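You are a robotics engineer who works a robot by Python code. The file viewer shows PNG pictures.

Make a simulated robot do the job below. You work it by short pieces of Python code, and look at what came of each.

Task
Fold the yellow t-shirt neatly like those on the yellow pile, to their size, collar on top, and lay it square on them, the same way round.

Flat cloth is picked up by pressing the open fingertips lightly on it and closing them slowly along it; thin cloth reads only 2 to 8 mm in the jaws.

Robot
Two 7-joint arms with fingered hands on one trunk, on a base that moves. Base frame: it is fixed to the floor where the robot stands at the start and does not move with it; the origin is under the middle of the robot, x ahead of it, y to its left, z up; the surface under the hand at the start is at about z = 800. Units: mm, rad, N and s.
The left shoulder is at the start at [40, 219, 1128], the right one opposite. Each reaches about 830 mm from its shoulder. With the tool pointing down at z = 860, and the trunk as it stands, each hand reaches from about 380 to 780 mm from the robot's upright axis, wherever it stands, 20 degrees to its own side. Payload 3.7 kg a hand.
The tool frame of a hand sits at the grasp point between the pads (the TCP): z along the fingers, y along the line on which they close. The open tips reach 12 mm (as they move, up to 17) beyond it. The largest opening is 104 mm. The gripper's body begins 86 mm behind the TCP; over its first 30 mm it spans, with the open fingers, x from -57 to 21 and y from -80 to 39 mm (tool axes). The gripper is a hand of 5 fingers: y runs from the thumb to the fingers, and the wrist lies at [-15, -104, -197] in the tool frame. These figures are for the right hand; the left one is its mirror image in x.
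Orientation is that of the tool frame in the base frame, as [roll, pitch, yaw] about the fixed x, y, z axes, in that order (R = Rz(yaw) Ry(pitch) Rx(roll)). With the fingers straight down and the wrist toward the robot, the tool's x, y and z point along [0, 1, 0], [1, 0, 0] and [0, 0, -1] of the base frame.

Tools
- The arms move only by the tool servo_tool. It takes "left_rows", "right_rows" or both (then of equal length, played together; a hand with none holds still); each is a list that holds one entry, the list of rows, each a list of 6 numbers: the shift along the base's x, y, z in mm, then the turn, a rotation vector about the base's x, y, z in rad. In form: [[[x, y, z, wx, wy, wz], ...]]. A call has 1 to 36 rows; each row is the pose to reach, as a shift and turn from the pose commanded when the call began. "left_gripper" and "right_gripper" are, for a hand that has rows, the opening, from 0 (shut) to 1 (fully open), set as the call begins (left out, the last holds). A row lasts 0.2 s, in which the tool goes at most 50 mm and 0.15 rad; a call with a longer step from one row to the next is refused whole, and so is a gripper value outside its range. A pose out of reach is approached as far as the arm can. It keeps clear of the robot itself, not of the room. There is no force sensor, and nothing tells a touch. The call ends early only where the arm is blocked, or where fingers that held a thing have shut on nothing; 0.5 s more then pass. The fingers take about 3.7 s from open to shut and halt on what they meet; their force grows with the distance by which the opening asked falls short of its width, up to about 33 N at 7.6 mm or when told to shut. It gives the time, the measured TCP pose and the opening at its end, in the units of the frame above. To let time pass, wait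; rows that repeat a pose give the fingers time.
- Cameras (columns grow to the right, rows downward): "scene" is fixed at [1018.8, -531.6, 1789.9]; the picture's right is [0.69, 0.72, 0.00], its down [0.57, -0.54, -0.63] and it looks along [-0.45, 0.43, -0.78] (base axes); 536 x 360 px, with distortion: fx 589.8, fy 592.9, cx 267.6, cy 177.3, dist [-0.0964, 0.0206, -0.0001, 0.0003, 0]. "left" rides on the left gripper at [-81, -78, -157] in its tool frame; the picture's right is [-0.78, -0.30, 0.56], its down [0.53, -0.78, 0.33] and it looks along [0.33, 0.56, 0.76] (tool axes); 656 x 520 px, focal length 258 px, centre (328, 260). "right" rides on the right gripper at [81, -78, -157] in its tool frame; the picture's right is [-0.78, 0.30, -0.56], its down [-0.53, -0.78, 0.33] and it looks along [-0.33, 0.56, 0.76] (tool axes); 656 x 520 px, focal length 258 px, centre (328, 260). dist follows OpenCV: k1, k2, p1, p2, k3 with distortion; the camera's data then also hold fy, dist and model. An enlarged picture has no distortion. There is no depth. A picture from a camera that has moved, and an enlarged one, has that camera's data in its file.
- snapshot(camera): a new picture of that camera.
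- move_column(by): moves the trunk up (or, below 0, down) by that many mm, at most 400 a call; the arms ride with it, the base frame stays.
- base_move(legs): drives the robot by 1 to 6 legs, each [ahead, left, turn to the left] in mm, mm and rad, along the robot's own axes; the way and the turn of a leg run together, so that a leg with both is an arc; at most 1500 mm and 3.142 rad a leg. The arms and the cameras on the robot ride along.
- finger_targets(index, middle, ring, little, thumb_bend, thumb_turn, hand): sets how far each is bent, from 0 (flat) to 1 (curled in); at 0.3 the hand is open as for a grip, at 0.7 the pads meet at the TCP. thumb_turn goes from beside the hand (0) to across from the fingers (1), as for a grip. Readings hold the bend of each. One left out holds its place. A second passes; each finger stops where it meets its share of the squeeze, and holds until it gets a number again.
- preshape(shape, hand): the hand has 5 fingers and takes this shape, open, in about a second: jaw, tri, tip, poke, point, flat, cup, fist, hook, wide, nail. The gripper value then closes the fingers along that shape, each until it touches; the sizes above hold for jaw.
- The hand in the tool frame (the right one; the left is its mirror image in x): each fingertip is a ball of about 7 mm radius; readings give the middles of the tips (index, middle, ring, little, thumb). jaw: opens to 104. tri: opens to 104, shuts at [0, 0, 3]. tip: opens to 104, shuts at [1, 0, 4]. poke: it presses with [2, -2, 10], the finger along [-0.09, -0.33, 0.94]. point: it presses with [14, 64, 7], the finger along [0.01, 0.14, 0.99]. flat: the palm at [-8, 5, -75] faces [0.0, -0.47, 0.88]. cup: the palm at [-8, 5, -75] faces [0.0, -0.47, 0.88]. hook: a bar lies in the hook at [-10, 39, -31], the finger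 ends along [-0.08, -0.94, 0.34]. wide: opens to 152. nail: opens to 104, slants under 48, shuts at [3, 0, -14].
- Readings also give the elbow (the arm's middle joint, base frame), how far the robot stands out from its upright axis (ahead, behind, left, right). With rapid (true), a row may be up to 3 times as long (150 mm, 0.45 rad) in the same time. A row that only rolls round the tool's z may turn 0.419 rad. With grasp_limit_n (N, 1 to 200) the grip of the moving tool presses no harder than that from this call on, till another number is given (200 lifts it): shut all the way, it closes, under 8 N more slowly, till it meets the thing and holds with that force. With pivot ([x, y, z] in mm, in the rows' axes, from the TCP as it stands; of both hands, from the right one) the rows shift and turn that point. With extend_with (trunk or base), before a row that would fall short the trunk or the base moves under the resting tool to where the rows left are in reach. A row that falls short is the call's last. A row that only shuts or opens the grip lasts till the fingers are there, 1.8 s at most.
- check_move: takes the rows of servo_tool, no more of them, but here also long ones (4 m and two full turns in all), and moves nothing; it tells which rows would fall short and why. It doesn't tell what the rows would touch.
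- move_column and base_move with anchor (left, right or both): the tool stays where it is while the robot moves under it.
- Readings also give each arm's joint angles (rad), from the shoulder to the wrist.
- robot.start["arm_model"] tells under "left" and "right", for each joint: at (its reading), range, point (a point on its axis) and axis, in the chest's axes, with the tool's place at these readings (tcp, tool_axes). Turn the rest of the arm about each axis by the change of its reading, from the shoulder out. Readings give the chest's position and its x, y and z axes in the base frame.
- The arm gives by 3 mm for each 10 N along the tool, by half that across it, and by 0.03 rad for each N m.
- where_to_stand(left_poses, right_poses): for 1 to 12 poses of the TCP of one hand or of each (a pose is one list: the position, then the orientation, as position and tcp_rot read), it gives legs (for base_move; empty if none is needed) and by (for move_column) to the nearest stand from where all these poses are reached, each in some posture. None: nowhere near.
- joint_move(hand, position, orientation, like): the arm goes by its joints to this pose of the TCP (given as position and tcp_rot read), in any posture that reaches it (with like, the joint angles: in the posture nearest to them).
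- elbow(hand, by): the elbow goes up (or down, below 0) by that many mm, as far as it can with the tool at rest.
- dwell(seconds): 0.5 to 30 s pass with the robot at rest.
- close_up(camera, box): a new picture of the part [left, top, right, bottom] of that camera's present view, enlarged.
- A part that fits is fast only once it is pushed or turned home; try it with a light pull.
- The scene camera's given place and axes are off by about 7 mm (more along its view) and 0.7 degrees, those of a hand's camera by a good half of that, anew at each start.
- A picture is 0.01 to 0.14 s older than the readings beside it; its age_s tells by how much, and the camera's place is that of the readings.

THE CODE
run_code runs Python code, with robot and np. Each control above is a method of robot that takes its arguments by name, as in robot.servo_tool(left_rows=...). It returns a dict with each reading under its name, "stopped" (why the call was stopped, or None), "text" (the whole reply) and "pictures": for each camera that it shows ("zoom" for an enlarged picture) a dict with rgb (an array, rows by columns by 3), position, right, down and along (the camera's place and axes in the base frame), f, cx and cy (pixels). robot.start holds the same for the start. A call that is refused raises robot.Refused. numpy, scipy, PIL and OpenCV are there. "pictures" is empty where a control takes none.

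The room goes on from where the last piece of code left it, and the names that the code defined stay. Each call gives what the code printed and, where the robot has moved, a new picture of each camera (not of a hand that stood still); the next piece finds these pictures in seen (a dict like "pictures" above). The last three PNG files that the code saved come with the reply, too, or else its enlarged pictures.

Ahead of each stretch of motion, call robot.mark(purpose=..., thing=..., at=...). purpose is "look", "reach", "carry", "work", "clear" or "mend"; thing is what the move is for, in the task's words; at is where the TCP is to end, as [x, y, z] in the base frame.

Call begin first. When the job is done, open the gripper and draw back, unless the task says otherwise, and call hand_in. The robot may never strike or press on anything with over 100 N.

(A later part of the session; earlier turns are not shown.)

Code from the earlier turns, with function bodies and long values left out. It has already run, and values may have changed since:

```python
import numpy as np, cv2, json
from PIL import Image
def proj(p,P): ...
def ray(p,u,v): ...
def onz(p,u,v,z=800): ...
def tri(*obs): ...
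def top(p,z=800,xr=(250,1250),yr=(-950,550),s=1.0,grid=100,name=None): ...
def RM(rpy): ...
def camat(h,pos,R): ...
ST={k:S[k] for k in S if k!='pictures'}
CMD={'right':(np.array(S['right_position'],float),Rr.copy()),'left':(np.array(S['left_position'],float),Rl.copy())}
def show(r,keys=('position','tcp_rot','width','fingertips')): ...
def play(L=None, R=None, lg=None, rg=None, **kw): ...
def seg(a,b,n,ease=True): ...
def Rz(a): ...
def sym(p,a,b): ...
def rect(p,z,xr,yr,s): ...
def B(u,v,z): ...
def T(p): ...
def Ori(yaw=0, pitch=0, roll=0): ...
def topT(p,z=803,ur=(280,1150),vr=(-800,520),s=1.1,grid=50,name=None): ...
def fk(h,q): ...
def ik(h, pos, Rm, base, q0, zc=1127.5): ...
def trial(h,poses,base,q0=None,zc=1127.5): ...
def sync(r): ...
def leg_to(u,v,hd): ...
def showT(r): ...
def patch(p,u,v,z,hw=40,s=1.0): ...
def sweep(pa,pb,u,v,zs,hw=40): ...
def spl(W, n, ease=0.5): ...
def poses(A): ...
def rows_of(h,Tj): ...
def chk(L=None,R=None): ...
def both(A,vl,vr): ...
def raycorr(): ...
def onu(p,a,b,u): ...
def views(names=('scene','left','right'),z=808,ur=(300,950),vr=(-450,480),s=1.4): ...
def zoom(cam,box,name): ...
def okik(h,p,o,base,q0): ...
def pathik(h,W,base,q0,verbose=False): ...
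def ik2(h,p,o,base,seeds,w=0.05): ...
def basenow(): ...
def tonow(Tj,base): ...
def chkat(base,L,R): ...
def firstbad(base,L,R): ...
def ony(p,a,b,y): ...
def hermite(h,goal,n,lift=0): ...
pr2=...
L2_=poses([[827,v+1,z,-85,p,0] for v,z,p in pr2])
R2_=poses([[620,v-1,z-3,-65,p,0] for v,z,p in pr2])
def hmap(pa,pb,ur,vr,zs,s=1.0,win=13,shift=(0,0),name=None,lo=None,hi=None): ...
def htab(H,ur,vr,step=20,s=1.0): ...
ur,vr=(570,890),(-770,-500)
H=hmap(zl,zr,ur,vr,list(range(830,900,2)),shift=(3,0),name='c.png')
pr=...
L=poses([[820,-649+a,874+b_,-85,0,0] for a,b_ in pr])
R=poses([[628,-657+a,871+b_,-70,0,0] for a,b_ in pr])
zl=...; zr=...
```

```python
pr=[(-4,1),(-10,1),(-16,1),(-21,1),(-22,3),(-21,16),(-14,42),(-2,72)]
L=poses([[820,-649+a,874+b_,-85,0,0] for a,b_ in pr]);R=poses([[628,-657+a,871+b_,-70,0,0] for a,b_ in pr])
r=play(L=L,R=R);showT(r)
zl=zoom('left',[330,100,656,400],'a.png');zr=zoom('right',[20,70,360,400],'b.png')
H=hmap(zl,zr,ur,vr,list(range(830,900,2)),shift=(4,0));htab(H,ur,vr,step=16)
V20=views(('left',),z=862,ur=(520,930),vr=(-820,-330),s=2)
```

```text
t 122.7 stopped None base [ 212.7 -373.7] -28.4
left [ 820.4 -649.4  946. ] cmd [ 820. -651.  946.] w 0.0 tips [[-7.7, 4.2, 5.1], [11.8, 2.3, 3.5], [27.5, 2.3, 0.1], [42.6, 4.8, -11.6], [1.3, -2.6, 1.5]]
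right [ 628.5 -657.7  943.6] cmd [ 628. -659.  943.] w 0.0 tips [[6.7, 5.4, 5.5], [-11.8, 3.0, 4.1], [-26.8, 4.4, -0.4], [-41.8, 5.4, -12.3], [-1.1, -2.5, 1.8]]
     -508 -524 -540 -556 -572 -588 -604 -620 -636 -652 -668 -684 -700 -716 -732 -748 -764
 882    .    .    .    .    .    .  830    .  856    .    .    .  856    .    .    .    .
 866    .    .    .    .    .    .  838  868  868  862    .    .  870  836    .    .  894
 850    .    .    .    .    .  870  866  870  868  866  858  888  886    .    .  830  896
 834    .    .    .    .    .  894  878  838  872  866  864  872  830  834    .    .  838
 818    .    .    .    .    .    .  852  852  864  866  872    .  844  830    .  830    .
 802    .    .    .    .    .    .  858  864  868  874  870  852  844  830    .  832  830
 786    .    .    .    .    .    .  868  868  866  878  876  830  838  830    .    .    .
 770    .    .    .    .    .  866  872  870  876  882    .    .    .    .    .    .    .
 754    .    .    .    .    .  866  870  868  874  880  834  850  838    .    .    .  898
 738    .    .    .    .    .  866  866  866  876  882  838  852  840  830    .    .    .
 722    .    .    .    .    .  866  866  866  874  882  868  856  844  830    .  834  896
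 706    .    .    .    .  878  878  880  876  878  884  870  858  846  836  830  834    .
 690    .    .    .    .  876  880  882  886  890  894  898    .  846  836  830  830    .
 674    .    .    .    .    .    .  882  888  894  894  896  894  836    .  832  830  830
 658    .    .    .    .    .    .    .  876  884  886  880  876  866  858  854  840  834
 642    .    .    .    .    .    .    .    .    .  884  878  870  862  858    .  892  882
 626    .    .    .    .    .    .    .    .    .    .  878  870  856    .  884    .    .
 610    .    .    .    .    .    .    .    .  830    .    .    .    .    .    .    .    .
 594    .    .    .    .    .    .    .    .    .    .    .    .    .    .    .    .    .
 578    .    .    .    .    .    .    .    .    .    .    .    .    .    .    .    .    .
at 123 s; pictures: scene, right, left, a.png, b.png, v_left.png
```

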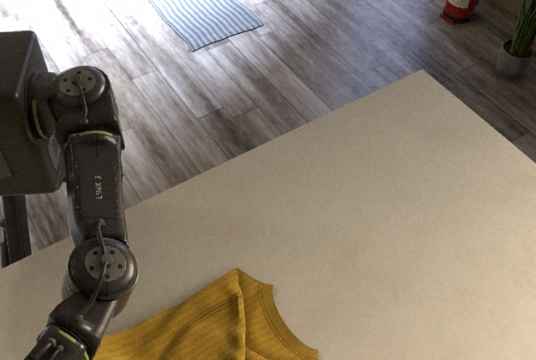

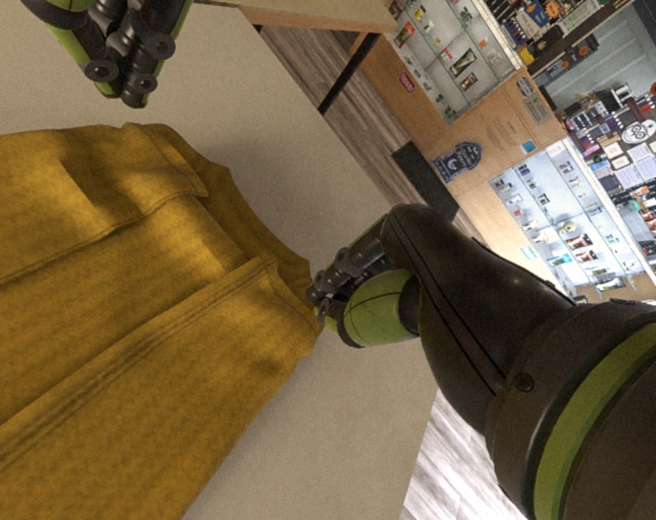

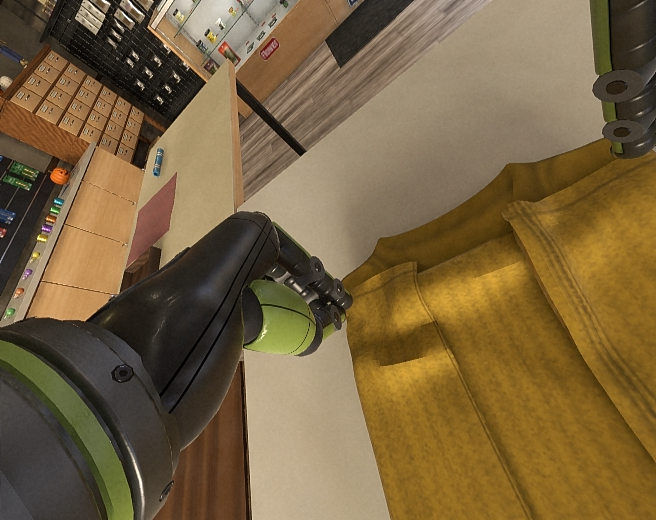

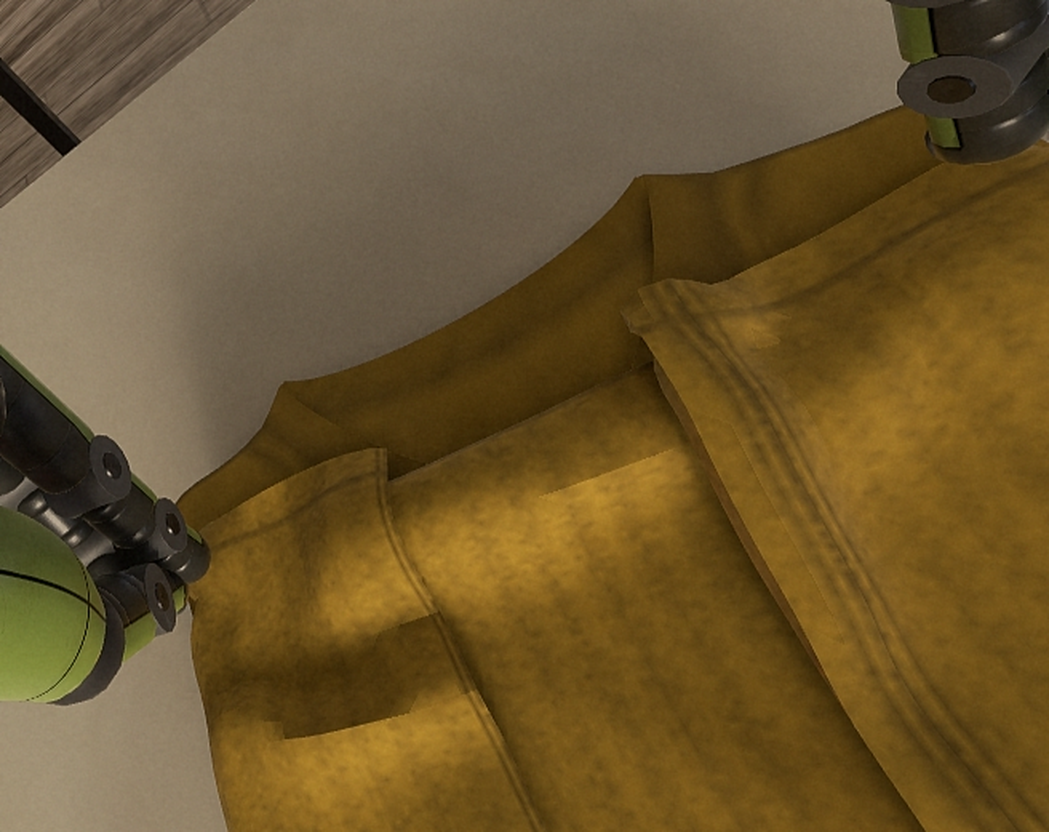

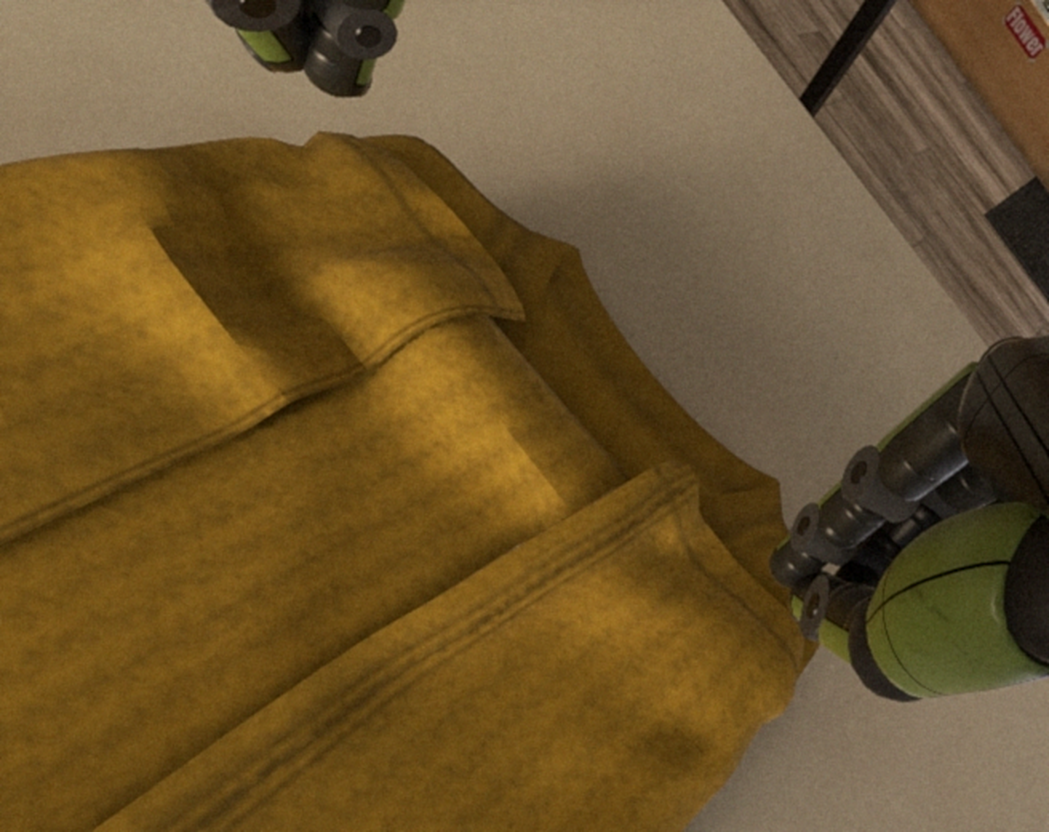

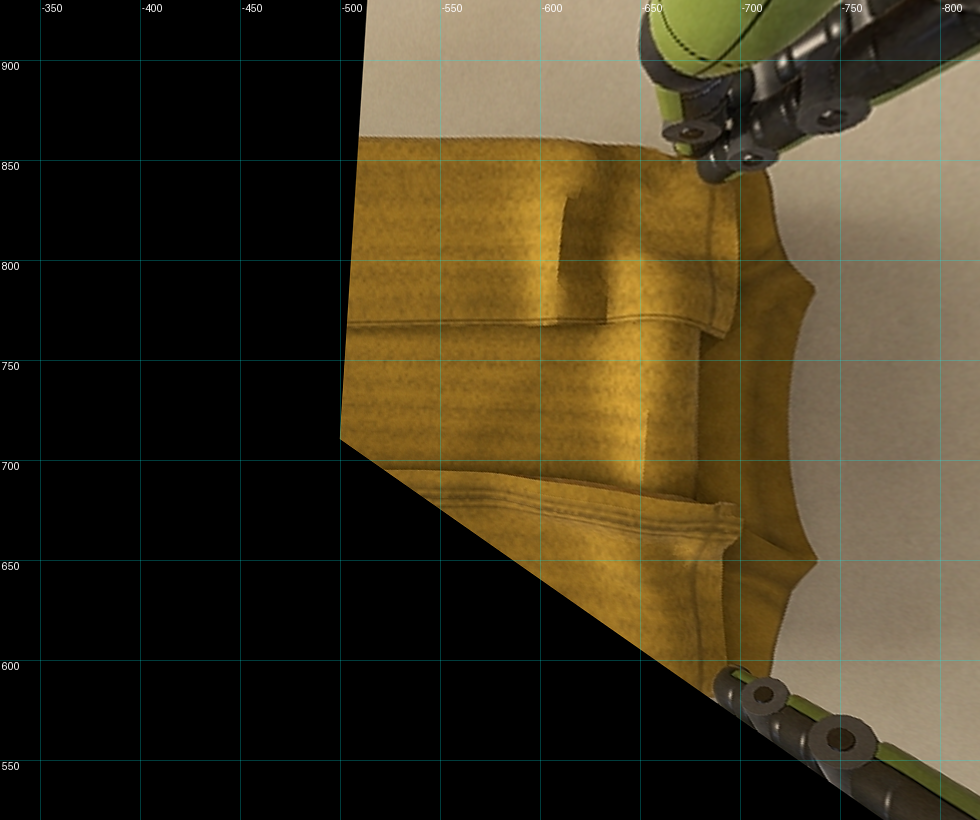

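```python
BASE2=(222,-35,-28.5)
Lp=[[832,-88,945,-98,1,0],[832,-88,814,-98,1,0],[832,-150,870,-96,0,0],[832,-270,985,-92,-5,0],[832,-280,885,-88,-15,0],[832,-350,880,-88,5,0]]
Rp=[[606,-85,945,-72,1,0],[606,-85,812,-72,1,0],[606,-150,870,-74,0,0],[606,-270,985,-80,-5,0],[606,-280,885,-82,-15,0],[606,-350,880,-82,5,0]]
print(chkat(BASE2,Lp,Rp))
print(chkat((222,-55,-28.5),Lp,Rp))
print(chkat((240,-45,-30),Lp,Rp))
print(ST['left_joint angles'],ST['right_joint angles'],ST['chest position'],ST['stands out'])
```

```text
every row is in reach
right hand would fall short: row 1, 2 (row 1: joint 2, 6 at its end (1 is at the shoulder); short by 12.0 mm and 0.0 rad; another posture of the arm reaches the last pose
right hand would fall short: row 1, 2 (row 1: joint 2, 6 at its end (1 is at the shoulder); short by 5.0 mm and 0.0 rad; another posture of the arm reaches the last pose;
[1.466, 0.215, -1.183, 0.77, 1.541, -1.168, -0.52] [1.881, 0.211, -1.89, 1.702, -1.838, 1.66, -0.965] [146.2, -409.0, 1126.2] [730.0, 360.0, 350.0, 330.0]
at 123 s; pictures: scene
```

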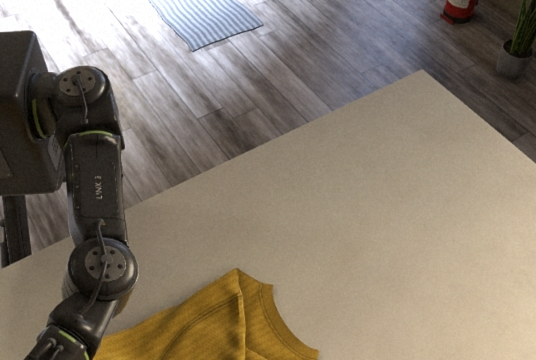

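```python
robot.mark(purpose='reach',thing='yellow t-shirt',at=B(832,-85,900).tolist())
r=robot.base_move(legs=[leg_to(222,-20,-28.5)]);sync(r);showT(r)
V21=dict(left=robot.snapshot(camera='left')['pictures']['left'],right=robot.snapshot(camera='right')['pictures']['right'])
L=hermite('left',(B(832,-82,895),Ori(-98,1.2)),8,10);R=hermite('right',(B(606,-80,893),Ori(-72,1.2)),8,10)
if chk(L,R):
    r=play(L=L,R=R,lg=0.4,rg=0.4);showT(r)
    V22=views(z=808,ur=(520,930),vr=(-420,60),s=2.2)
```

```text
t 125.9 stopped None base [220.2 -24.3] -28.6
left [ 825.7 -301.9  946.2] cmd [ 825.7 -301.9  946.2] w 0.0 tips [[-8.0, 4.9, 5.9], [10.7, 3.1, 4.2], [27.4, 3.6, 0.1], [42.6, 4.8, -11.6], [1.2, -2.8, 1.0]]
right [ 633.  -309.1  944.1] cmd [ 633.  -309.1  944.1] w 0.0 tips [[8.3, 3.6, 5.1], [-11.3, 3.5, 3.7], [-26.8, 4.4, -0.4], [-41.8, 5.4, -12.3], [-0.8, -2.9, 0.6]]
every row is in reach
left fingertips at the last pose, as now bent (base frame): [[795.0, -230.0, 890.0], [814.0, -234.0, 891.0], [830.0, -240.0, 895.0], [844.0, -245.0, 907.0], [806.0, -225.0, 894.0]]
right fingertips at the last pose, as now bent (base frame): [[591.0, -189.0, 888.0], [572.0, -190.0, 889.0], [556.0, -193.0, 893.0], [541.0, -196.0, 905.0], [581.0, -183.0, 892.0]]
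t 127.9 stopped None base [220.2 -24.3] -28.6
left [831.5 -81.2 894.7] cmd [832. -82. 895.] w 41.5 tips [[-5.1, 27.4, 3.8], [10.2, 26.8, 4.0], [26.4, 28.9, -0.4], [42.9, 29.8, -12.0], [0.5, -29.1, 3.2]]
right [606.2 -78.9 893. ] cmd [606. -80. 893.] w 41.2 tips [[5.7, 28.0, 4.5], [-11.0, 28.2, 3.8], [-26.7, 27.6, 0.4], [-41.9, 29.0, -12.5], [-0.3, -28.8, 3.7]]
at 128 s; pictures: scene, right, left, v_scene.png, v_left.png, v_right.png
```

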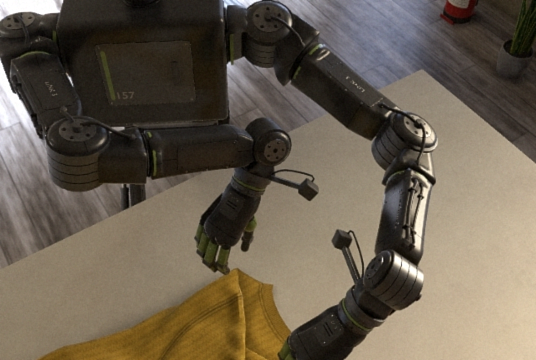

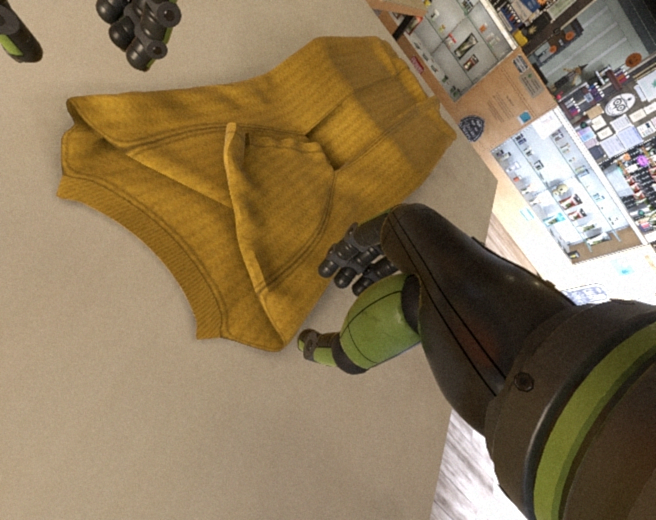

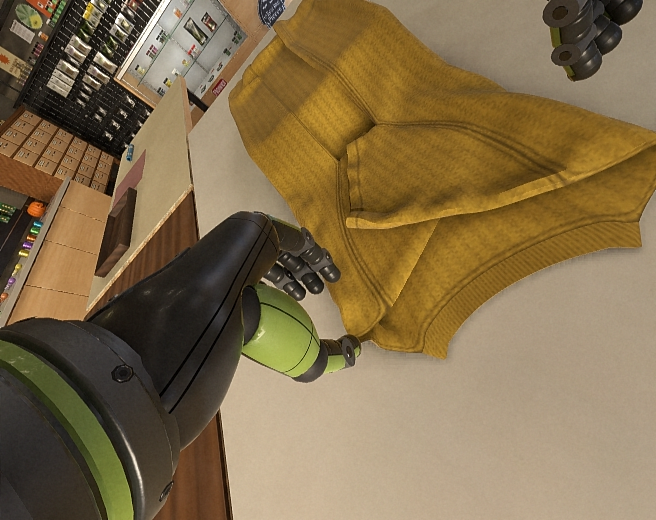

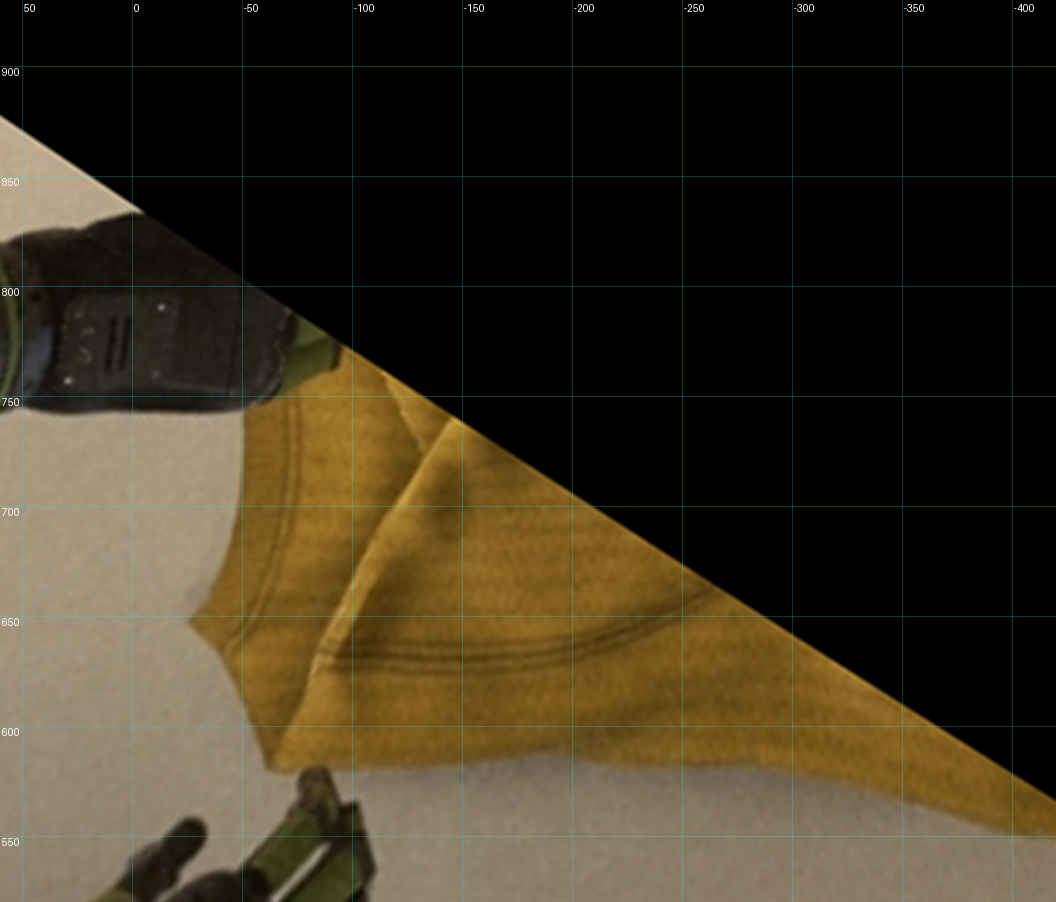

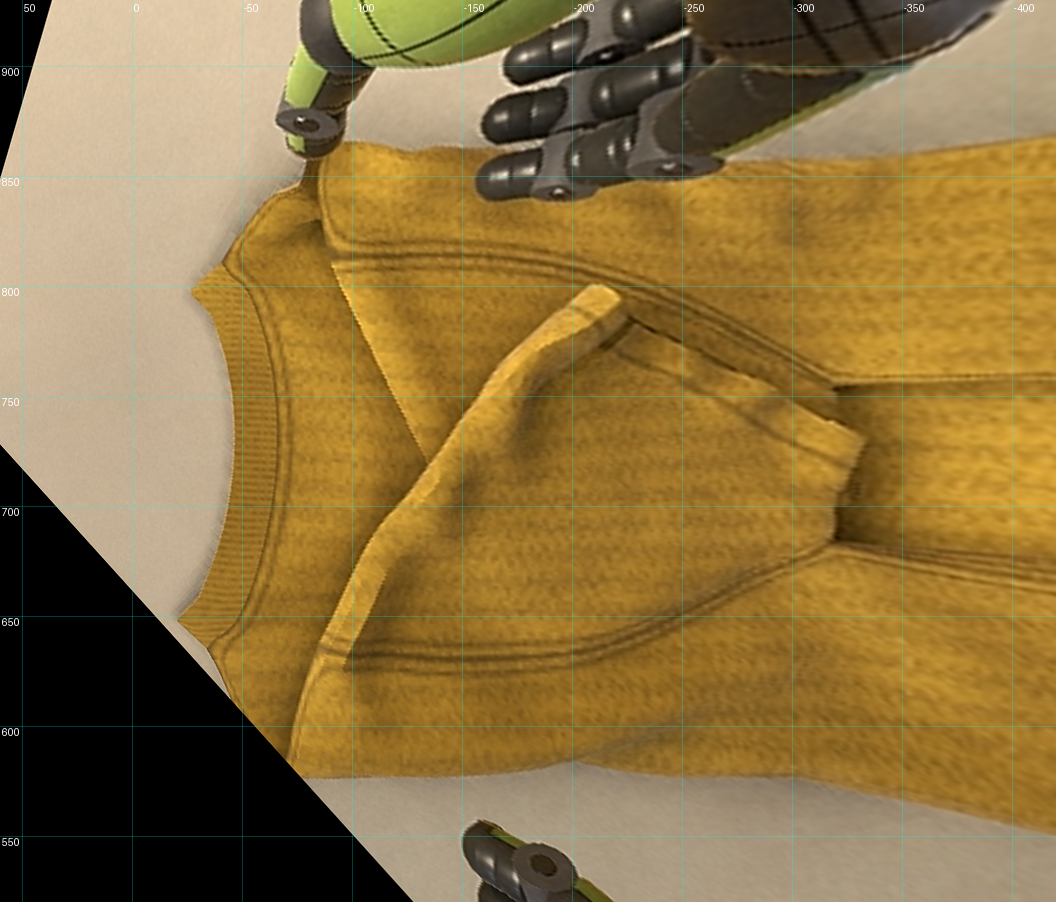

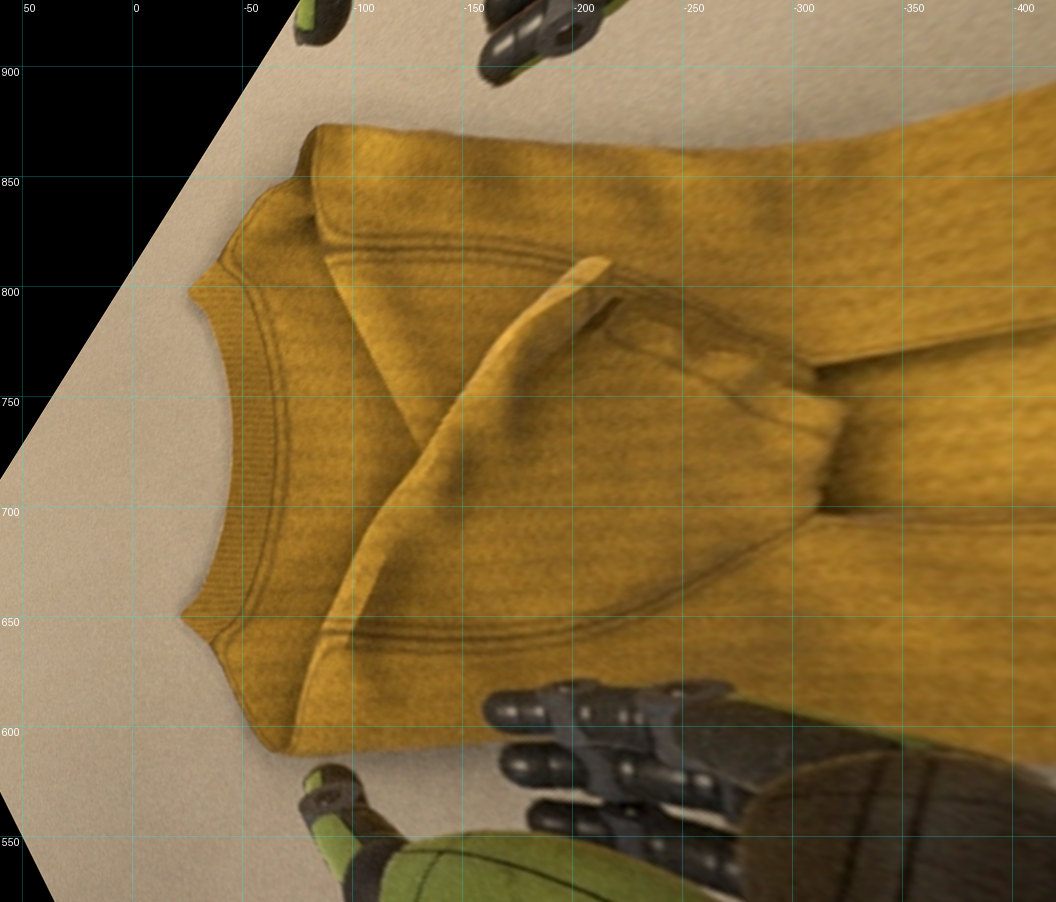

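```python
robot.mark(purpose='reach',thing='yellow t-shirt',at=B(832,-91,815).tolist())
L=seg(CMD['left'],(B(832,-91,828),Ori(-98,2)),4)+poses([[832,-91,z,-98,2,0] for z in (819,814.3)])
R=seg(CMD['right'],(B(609,-86,826),Ori(-72,2)),4)+poses([[609,-86,z,-72,2,0] for z in (817,811.5)])
if chk(L,R):
    r=play(L=L,R=R);showT(r)
    zoom('left',[260,200,460,400],'a.png');zoom('right',[200,200,410,410],'b.png')
```

```text
every row is in reach
left fingertips at the last pose, as now bent (base frame): [[788.0, -261.0, 811.0], [805.0, -266.0, 811.0], [819.0, -272.0, 815.0], [834.0, -278.0, 827.0], [812.0, -209.0, 810.0]]
right fingertips at the last pose, as now bent (base frame): [[594.0, -219.0, 808.0], [577.0, -222.0, 808.0], [561.0, -224.0, 812.0], [547.0, -227.0, 824.0], [580.0, -164.0, 807.0]]
t 129.5 stopped None base [220.2 -24.3] -28.6
left [831.7 -90.  815.8] cmd [832.  -91.  814.3] w 41.5 tips [[-5.1, 27.4, 3.8], [10.5, 26.9, 3.3], [27.9, 29.0, 0.4], [42.9, 29.8, -12.0], [0.5, -29.1, 3.2]]
right [609.  -85.3 812.6] cmd [609.  -86.  811.5] w 41.5 tips [[5.7, 28.0, 4.5], [-11.0, 28.2, 3.8], [-26.7, 27.6, 0.4], [-41.9, 29.0, -12.5], [-0.3, -28.8, 3.7]]
at 130 s; pictures: scene, right, left, a.png, b.png
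```

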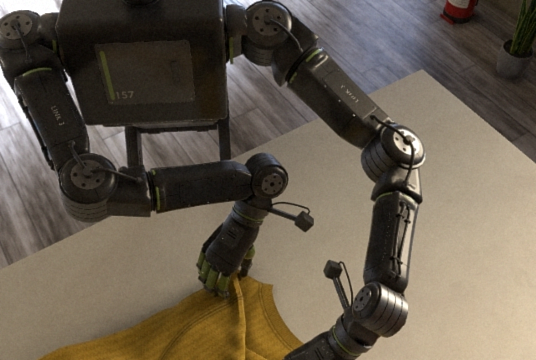

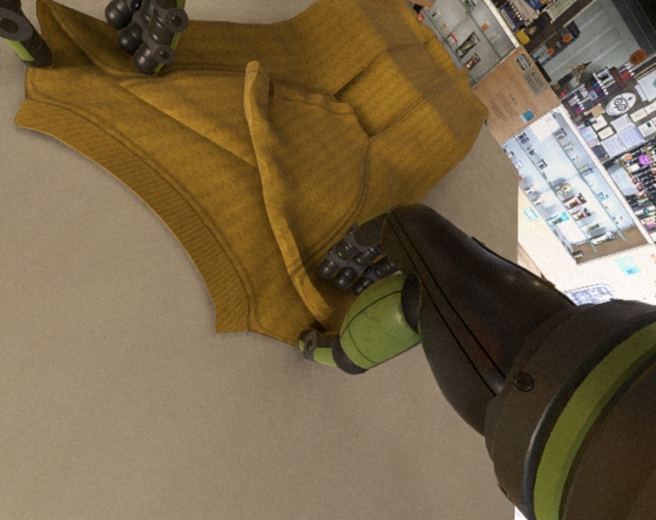

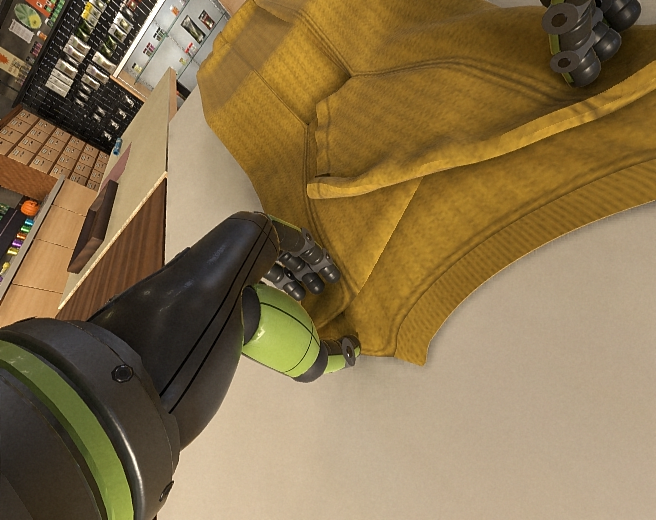

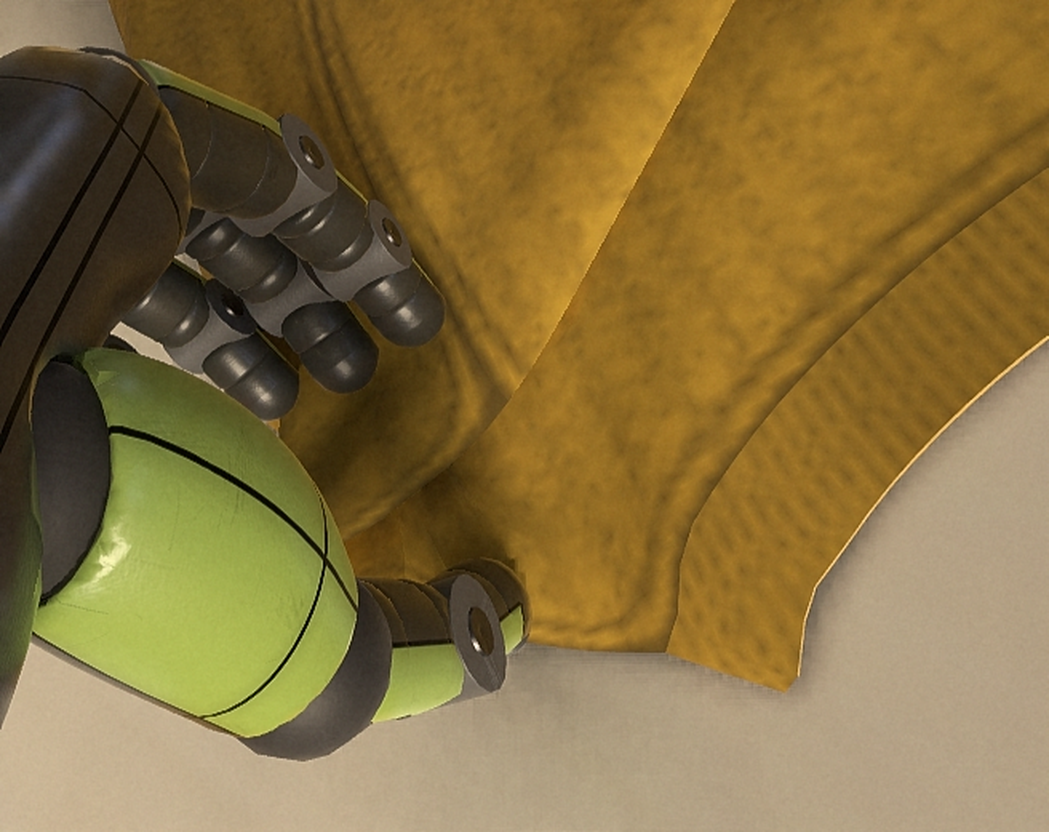

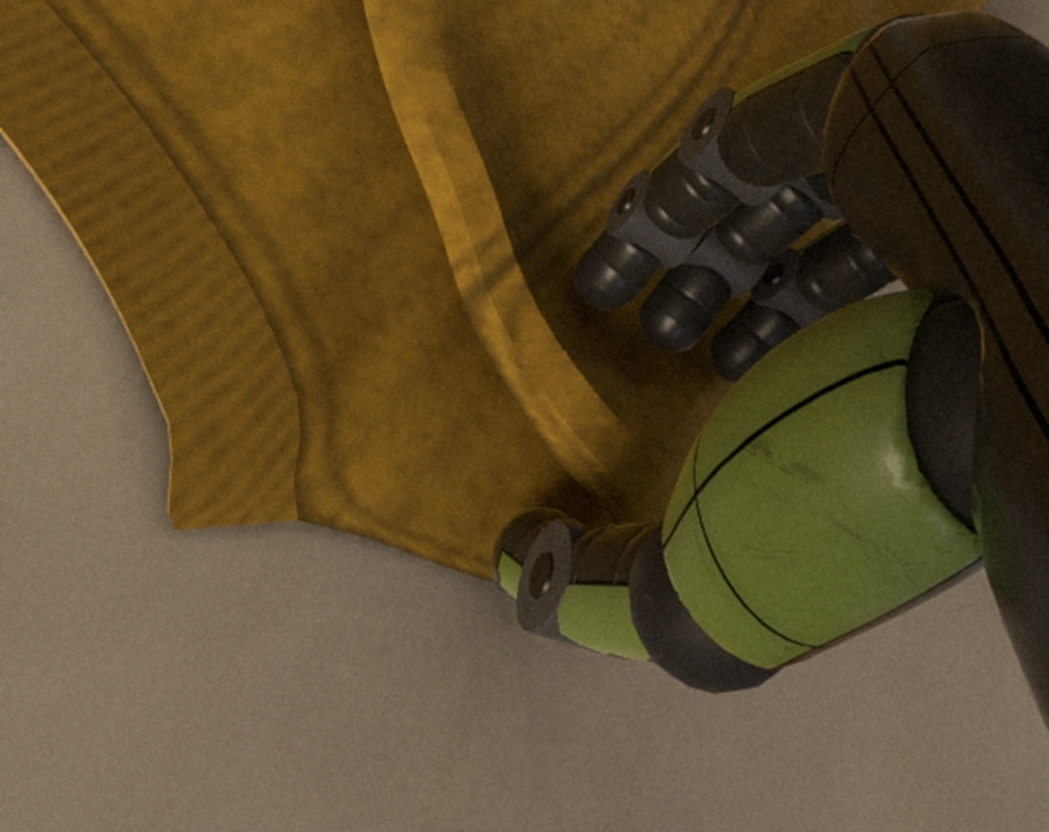

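```python
robot.mark(purpose='work',thing='yellow t-shirt',at=B(830,-170,865).tolist())
f=[0.1,0.25,0.4,0.55,0.7,0.85,1,1]
L=poses([[832-1*t,-91-17*t,813.5,-98,1.5,0] for t in f]);R=poses([[609+2*t,-86-17*t,810.3,-72,1.5,0] for t in f])
r=play(L=L,R=R,lg=0,rg=0);showT(r)
pr=[(-3,7),(-11,16),(-24,28),(-40,40),(-55,51)]
L=poses([[831,-108+a,814+b_,-98+i*0.6,1.5-i,0] for i,(a,b_) in enumerate(pr)]);R=poses([[610,-103+a,811+b_,-72-i*0.6,1.5-i,0] for i,(a,b_) in enumerate(pr)])
r=play(L=L,R=R);showT(r)
zoom('left',[260,130,600,420],'a.png');zoom('right',[50,20,410,410],'b.png');zoom('scene',[100,220,330,360],'c.png')
```

```text
t 131.7 stopped None base [220.2 -24.3] -28.6
left [ 830.7 -108.8  817.3] cmd [ 831.  -108.   813.5] w 0.0 tips [[-6.8, 2.6, 4.7], [11.7, 3.0, 5.2], [28.2, 0.1, 0.0], [43.1, 2.0, -11.8], [0.0, -12.9, 4.0]]
right [ 612.  -103.5  812.9] cmd [ 611.  -103.   810.3] w 0.0 tips [[6.4, 1.9, 4.2], [-10.4, 3.7, 4.3], [-28.0, 0.0, 1.1], [-42.2, 2.1, -12.2], [0.8, -15.3, 3.8]]
t 133.4 stopped None base [220.2 -24.3] -28.6
left [ 830.3 -162.5  864.5] cmd [ 831. -163.  865.] w 0.0 tips [[-7.2, 3.5, 3.9], [7.5, 1.5, 2.7], [28.2, 0.1, 0.0], [43.1, 2.0, -11.8], [-0.9, -9.7, 4.0]]
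right [ 610.5 -157.5  862.5] cmd [ 610. -158.  862.] w 0.0 tips [[6.0, 3.6, 3.8], [-13.2, 3.5, 4.0], [-28.0, 0.0, 1.1], [-42.2, 2.1, -12.2], [0.8, -11.8, 3.4]]
at 134 s; pictures: scene, right, left, a.png, b.png, c.png
```

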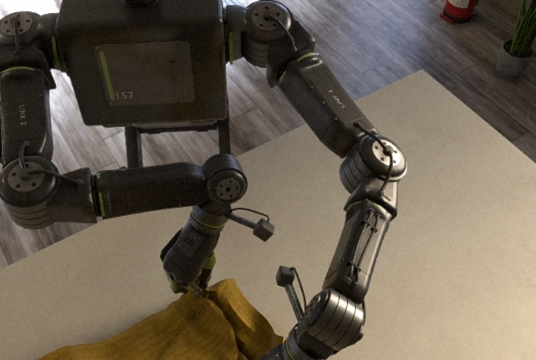

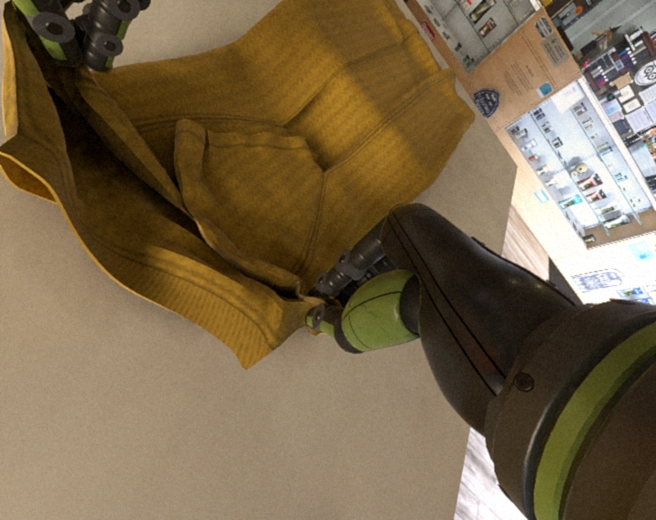

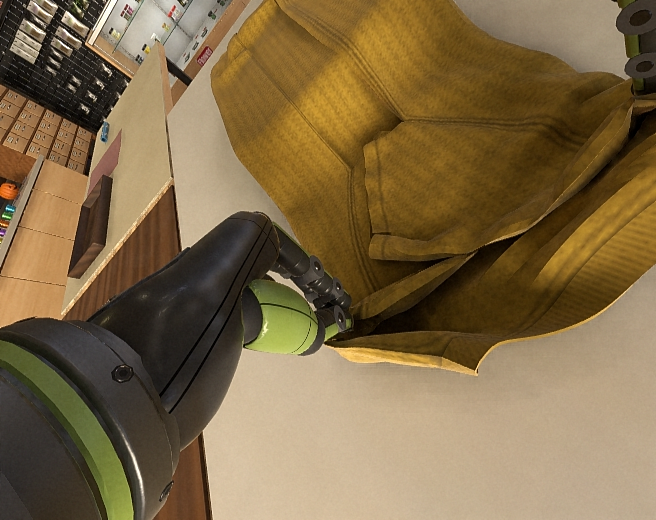

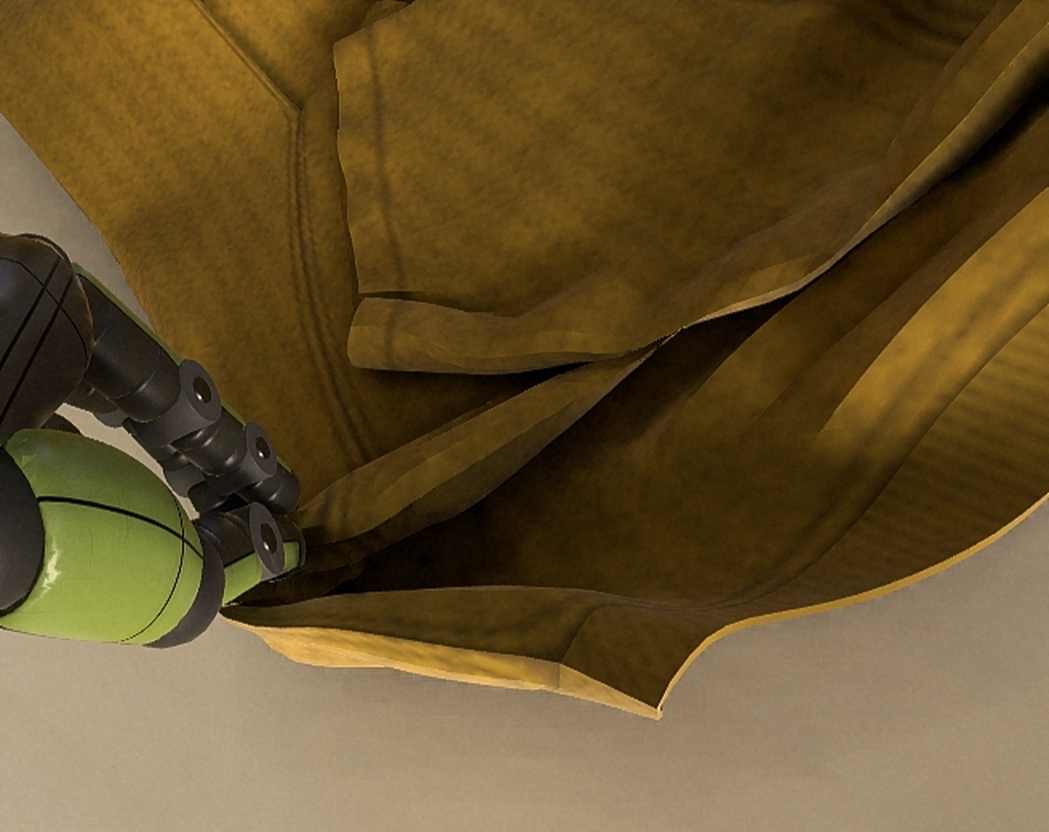

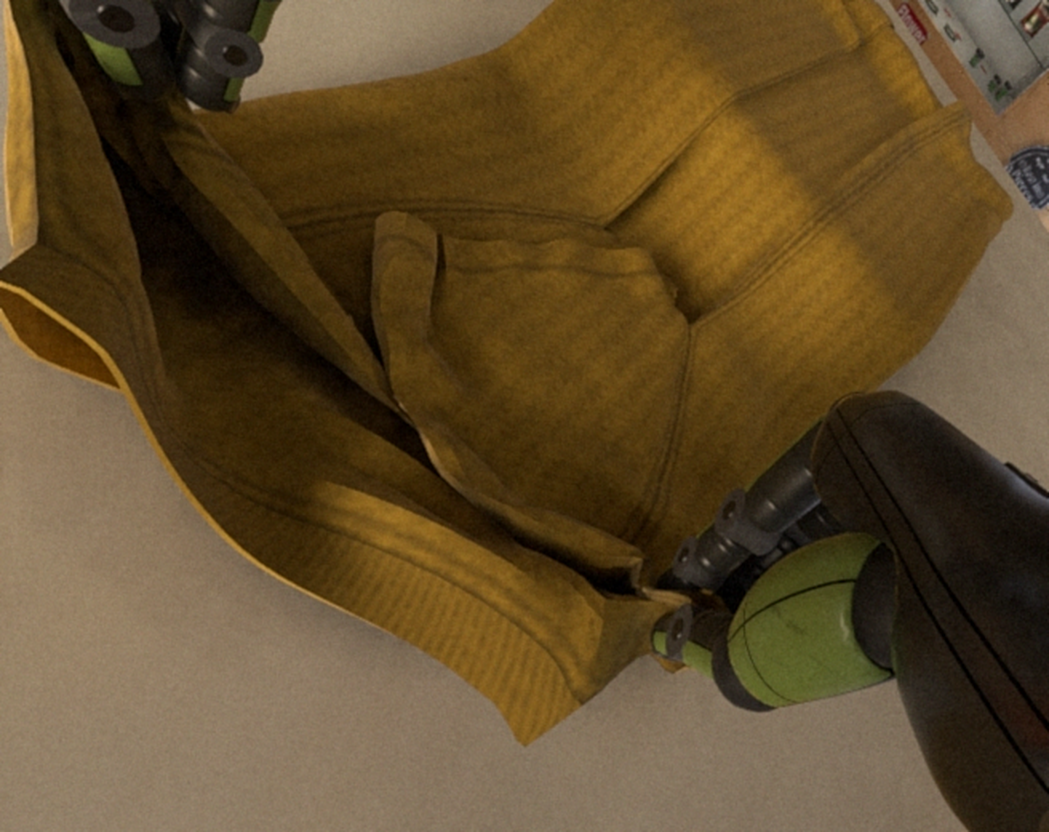

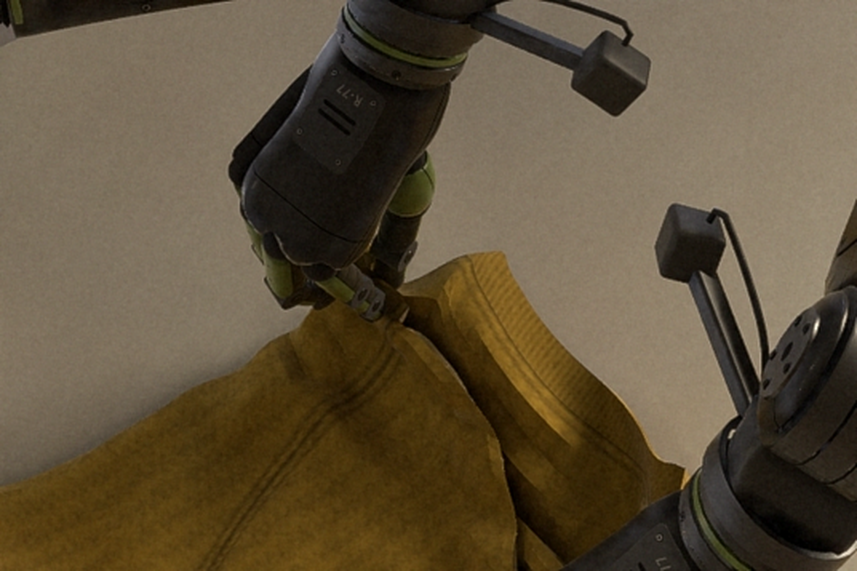

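```python
robot.mark(purpose='mend',thing='yellow t-shirt',at=B(828,-88,860).tolist())
pr=[(-42,42),(-26,31),(-12,20),(-3,11),(0,6)]
L=poses([[831,-108+a,814+b_,-98+(4-i)*0.6,1.5-(4-i),0] for i,(a,b_) in enumerate(pr)]);R=poses([[610,-103+a,811+b_,-72-(4-i)*0.6,1.5-(4-i),0] for i,(a,b_) in enumerate(pr)])
r=play(L=L,R=R)
L=poses([[831,v,z,-98,p,0] for v,z,p in [(-107,820,1.5),(-105,820,1.5),(-102,820,2),(-99,820,2),(-96,821,2),(-94,826,3),(-92,840,4),(-90,860,5)]])
r=play(L=L,lg=0.45);showT(r)
zl=zoom('left',[260,160,520,420],'a.png');zr=zoom('right',[0,0,220,220],'b.png');V23=views(('left',),z=808,ur=(680,930),vr=(-260,20),s=3.5)
```

```text
t 137.5 stopped None base [220.2 -24.3] -28.6
left [830.1 -88.7 859.7] cmd [831. -90. 860.] w 47.1 tips [[-6.9, 30.3, 3.5], [10.8, 30.4, 3.8], [26.7, 30.6, -0.1], [41.9, 32.6, -11.6], [0.0, -31.5, 2.9]]
right [ 610.3 -103.   817.6] cmd [ 610. -103.  817.] w 0.0 tips [[5.7, 3.6, 5.4], [-13.3, 2.0, 4.5], [-28.0, 0.0, 1.1], [-42.2, 2.1, -12.2], [0.8, -11.8, 3.4]]
at 138 s; pictures: scene, right, left, a.png, b.png, v_left.png
```

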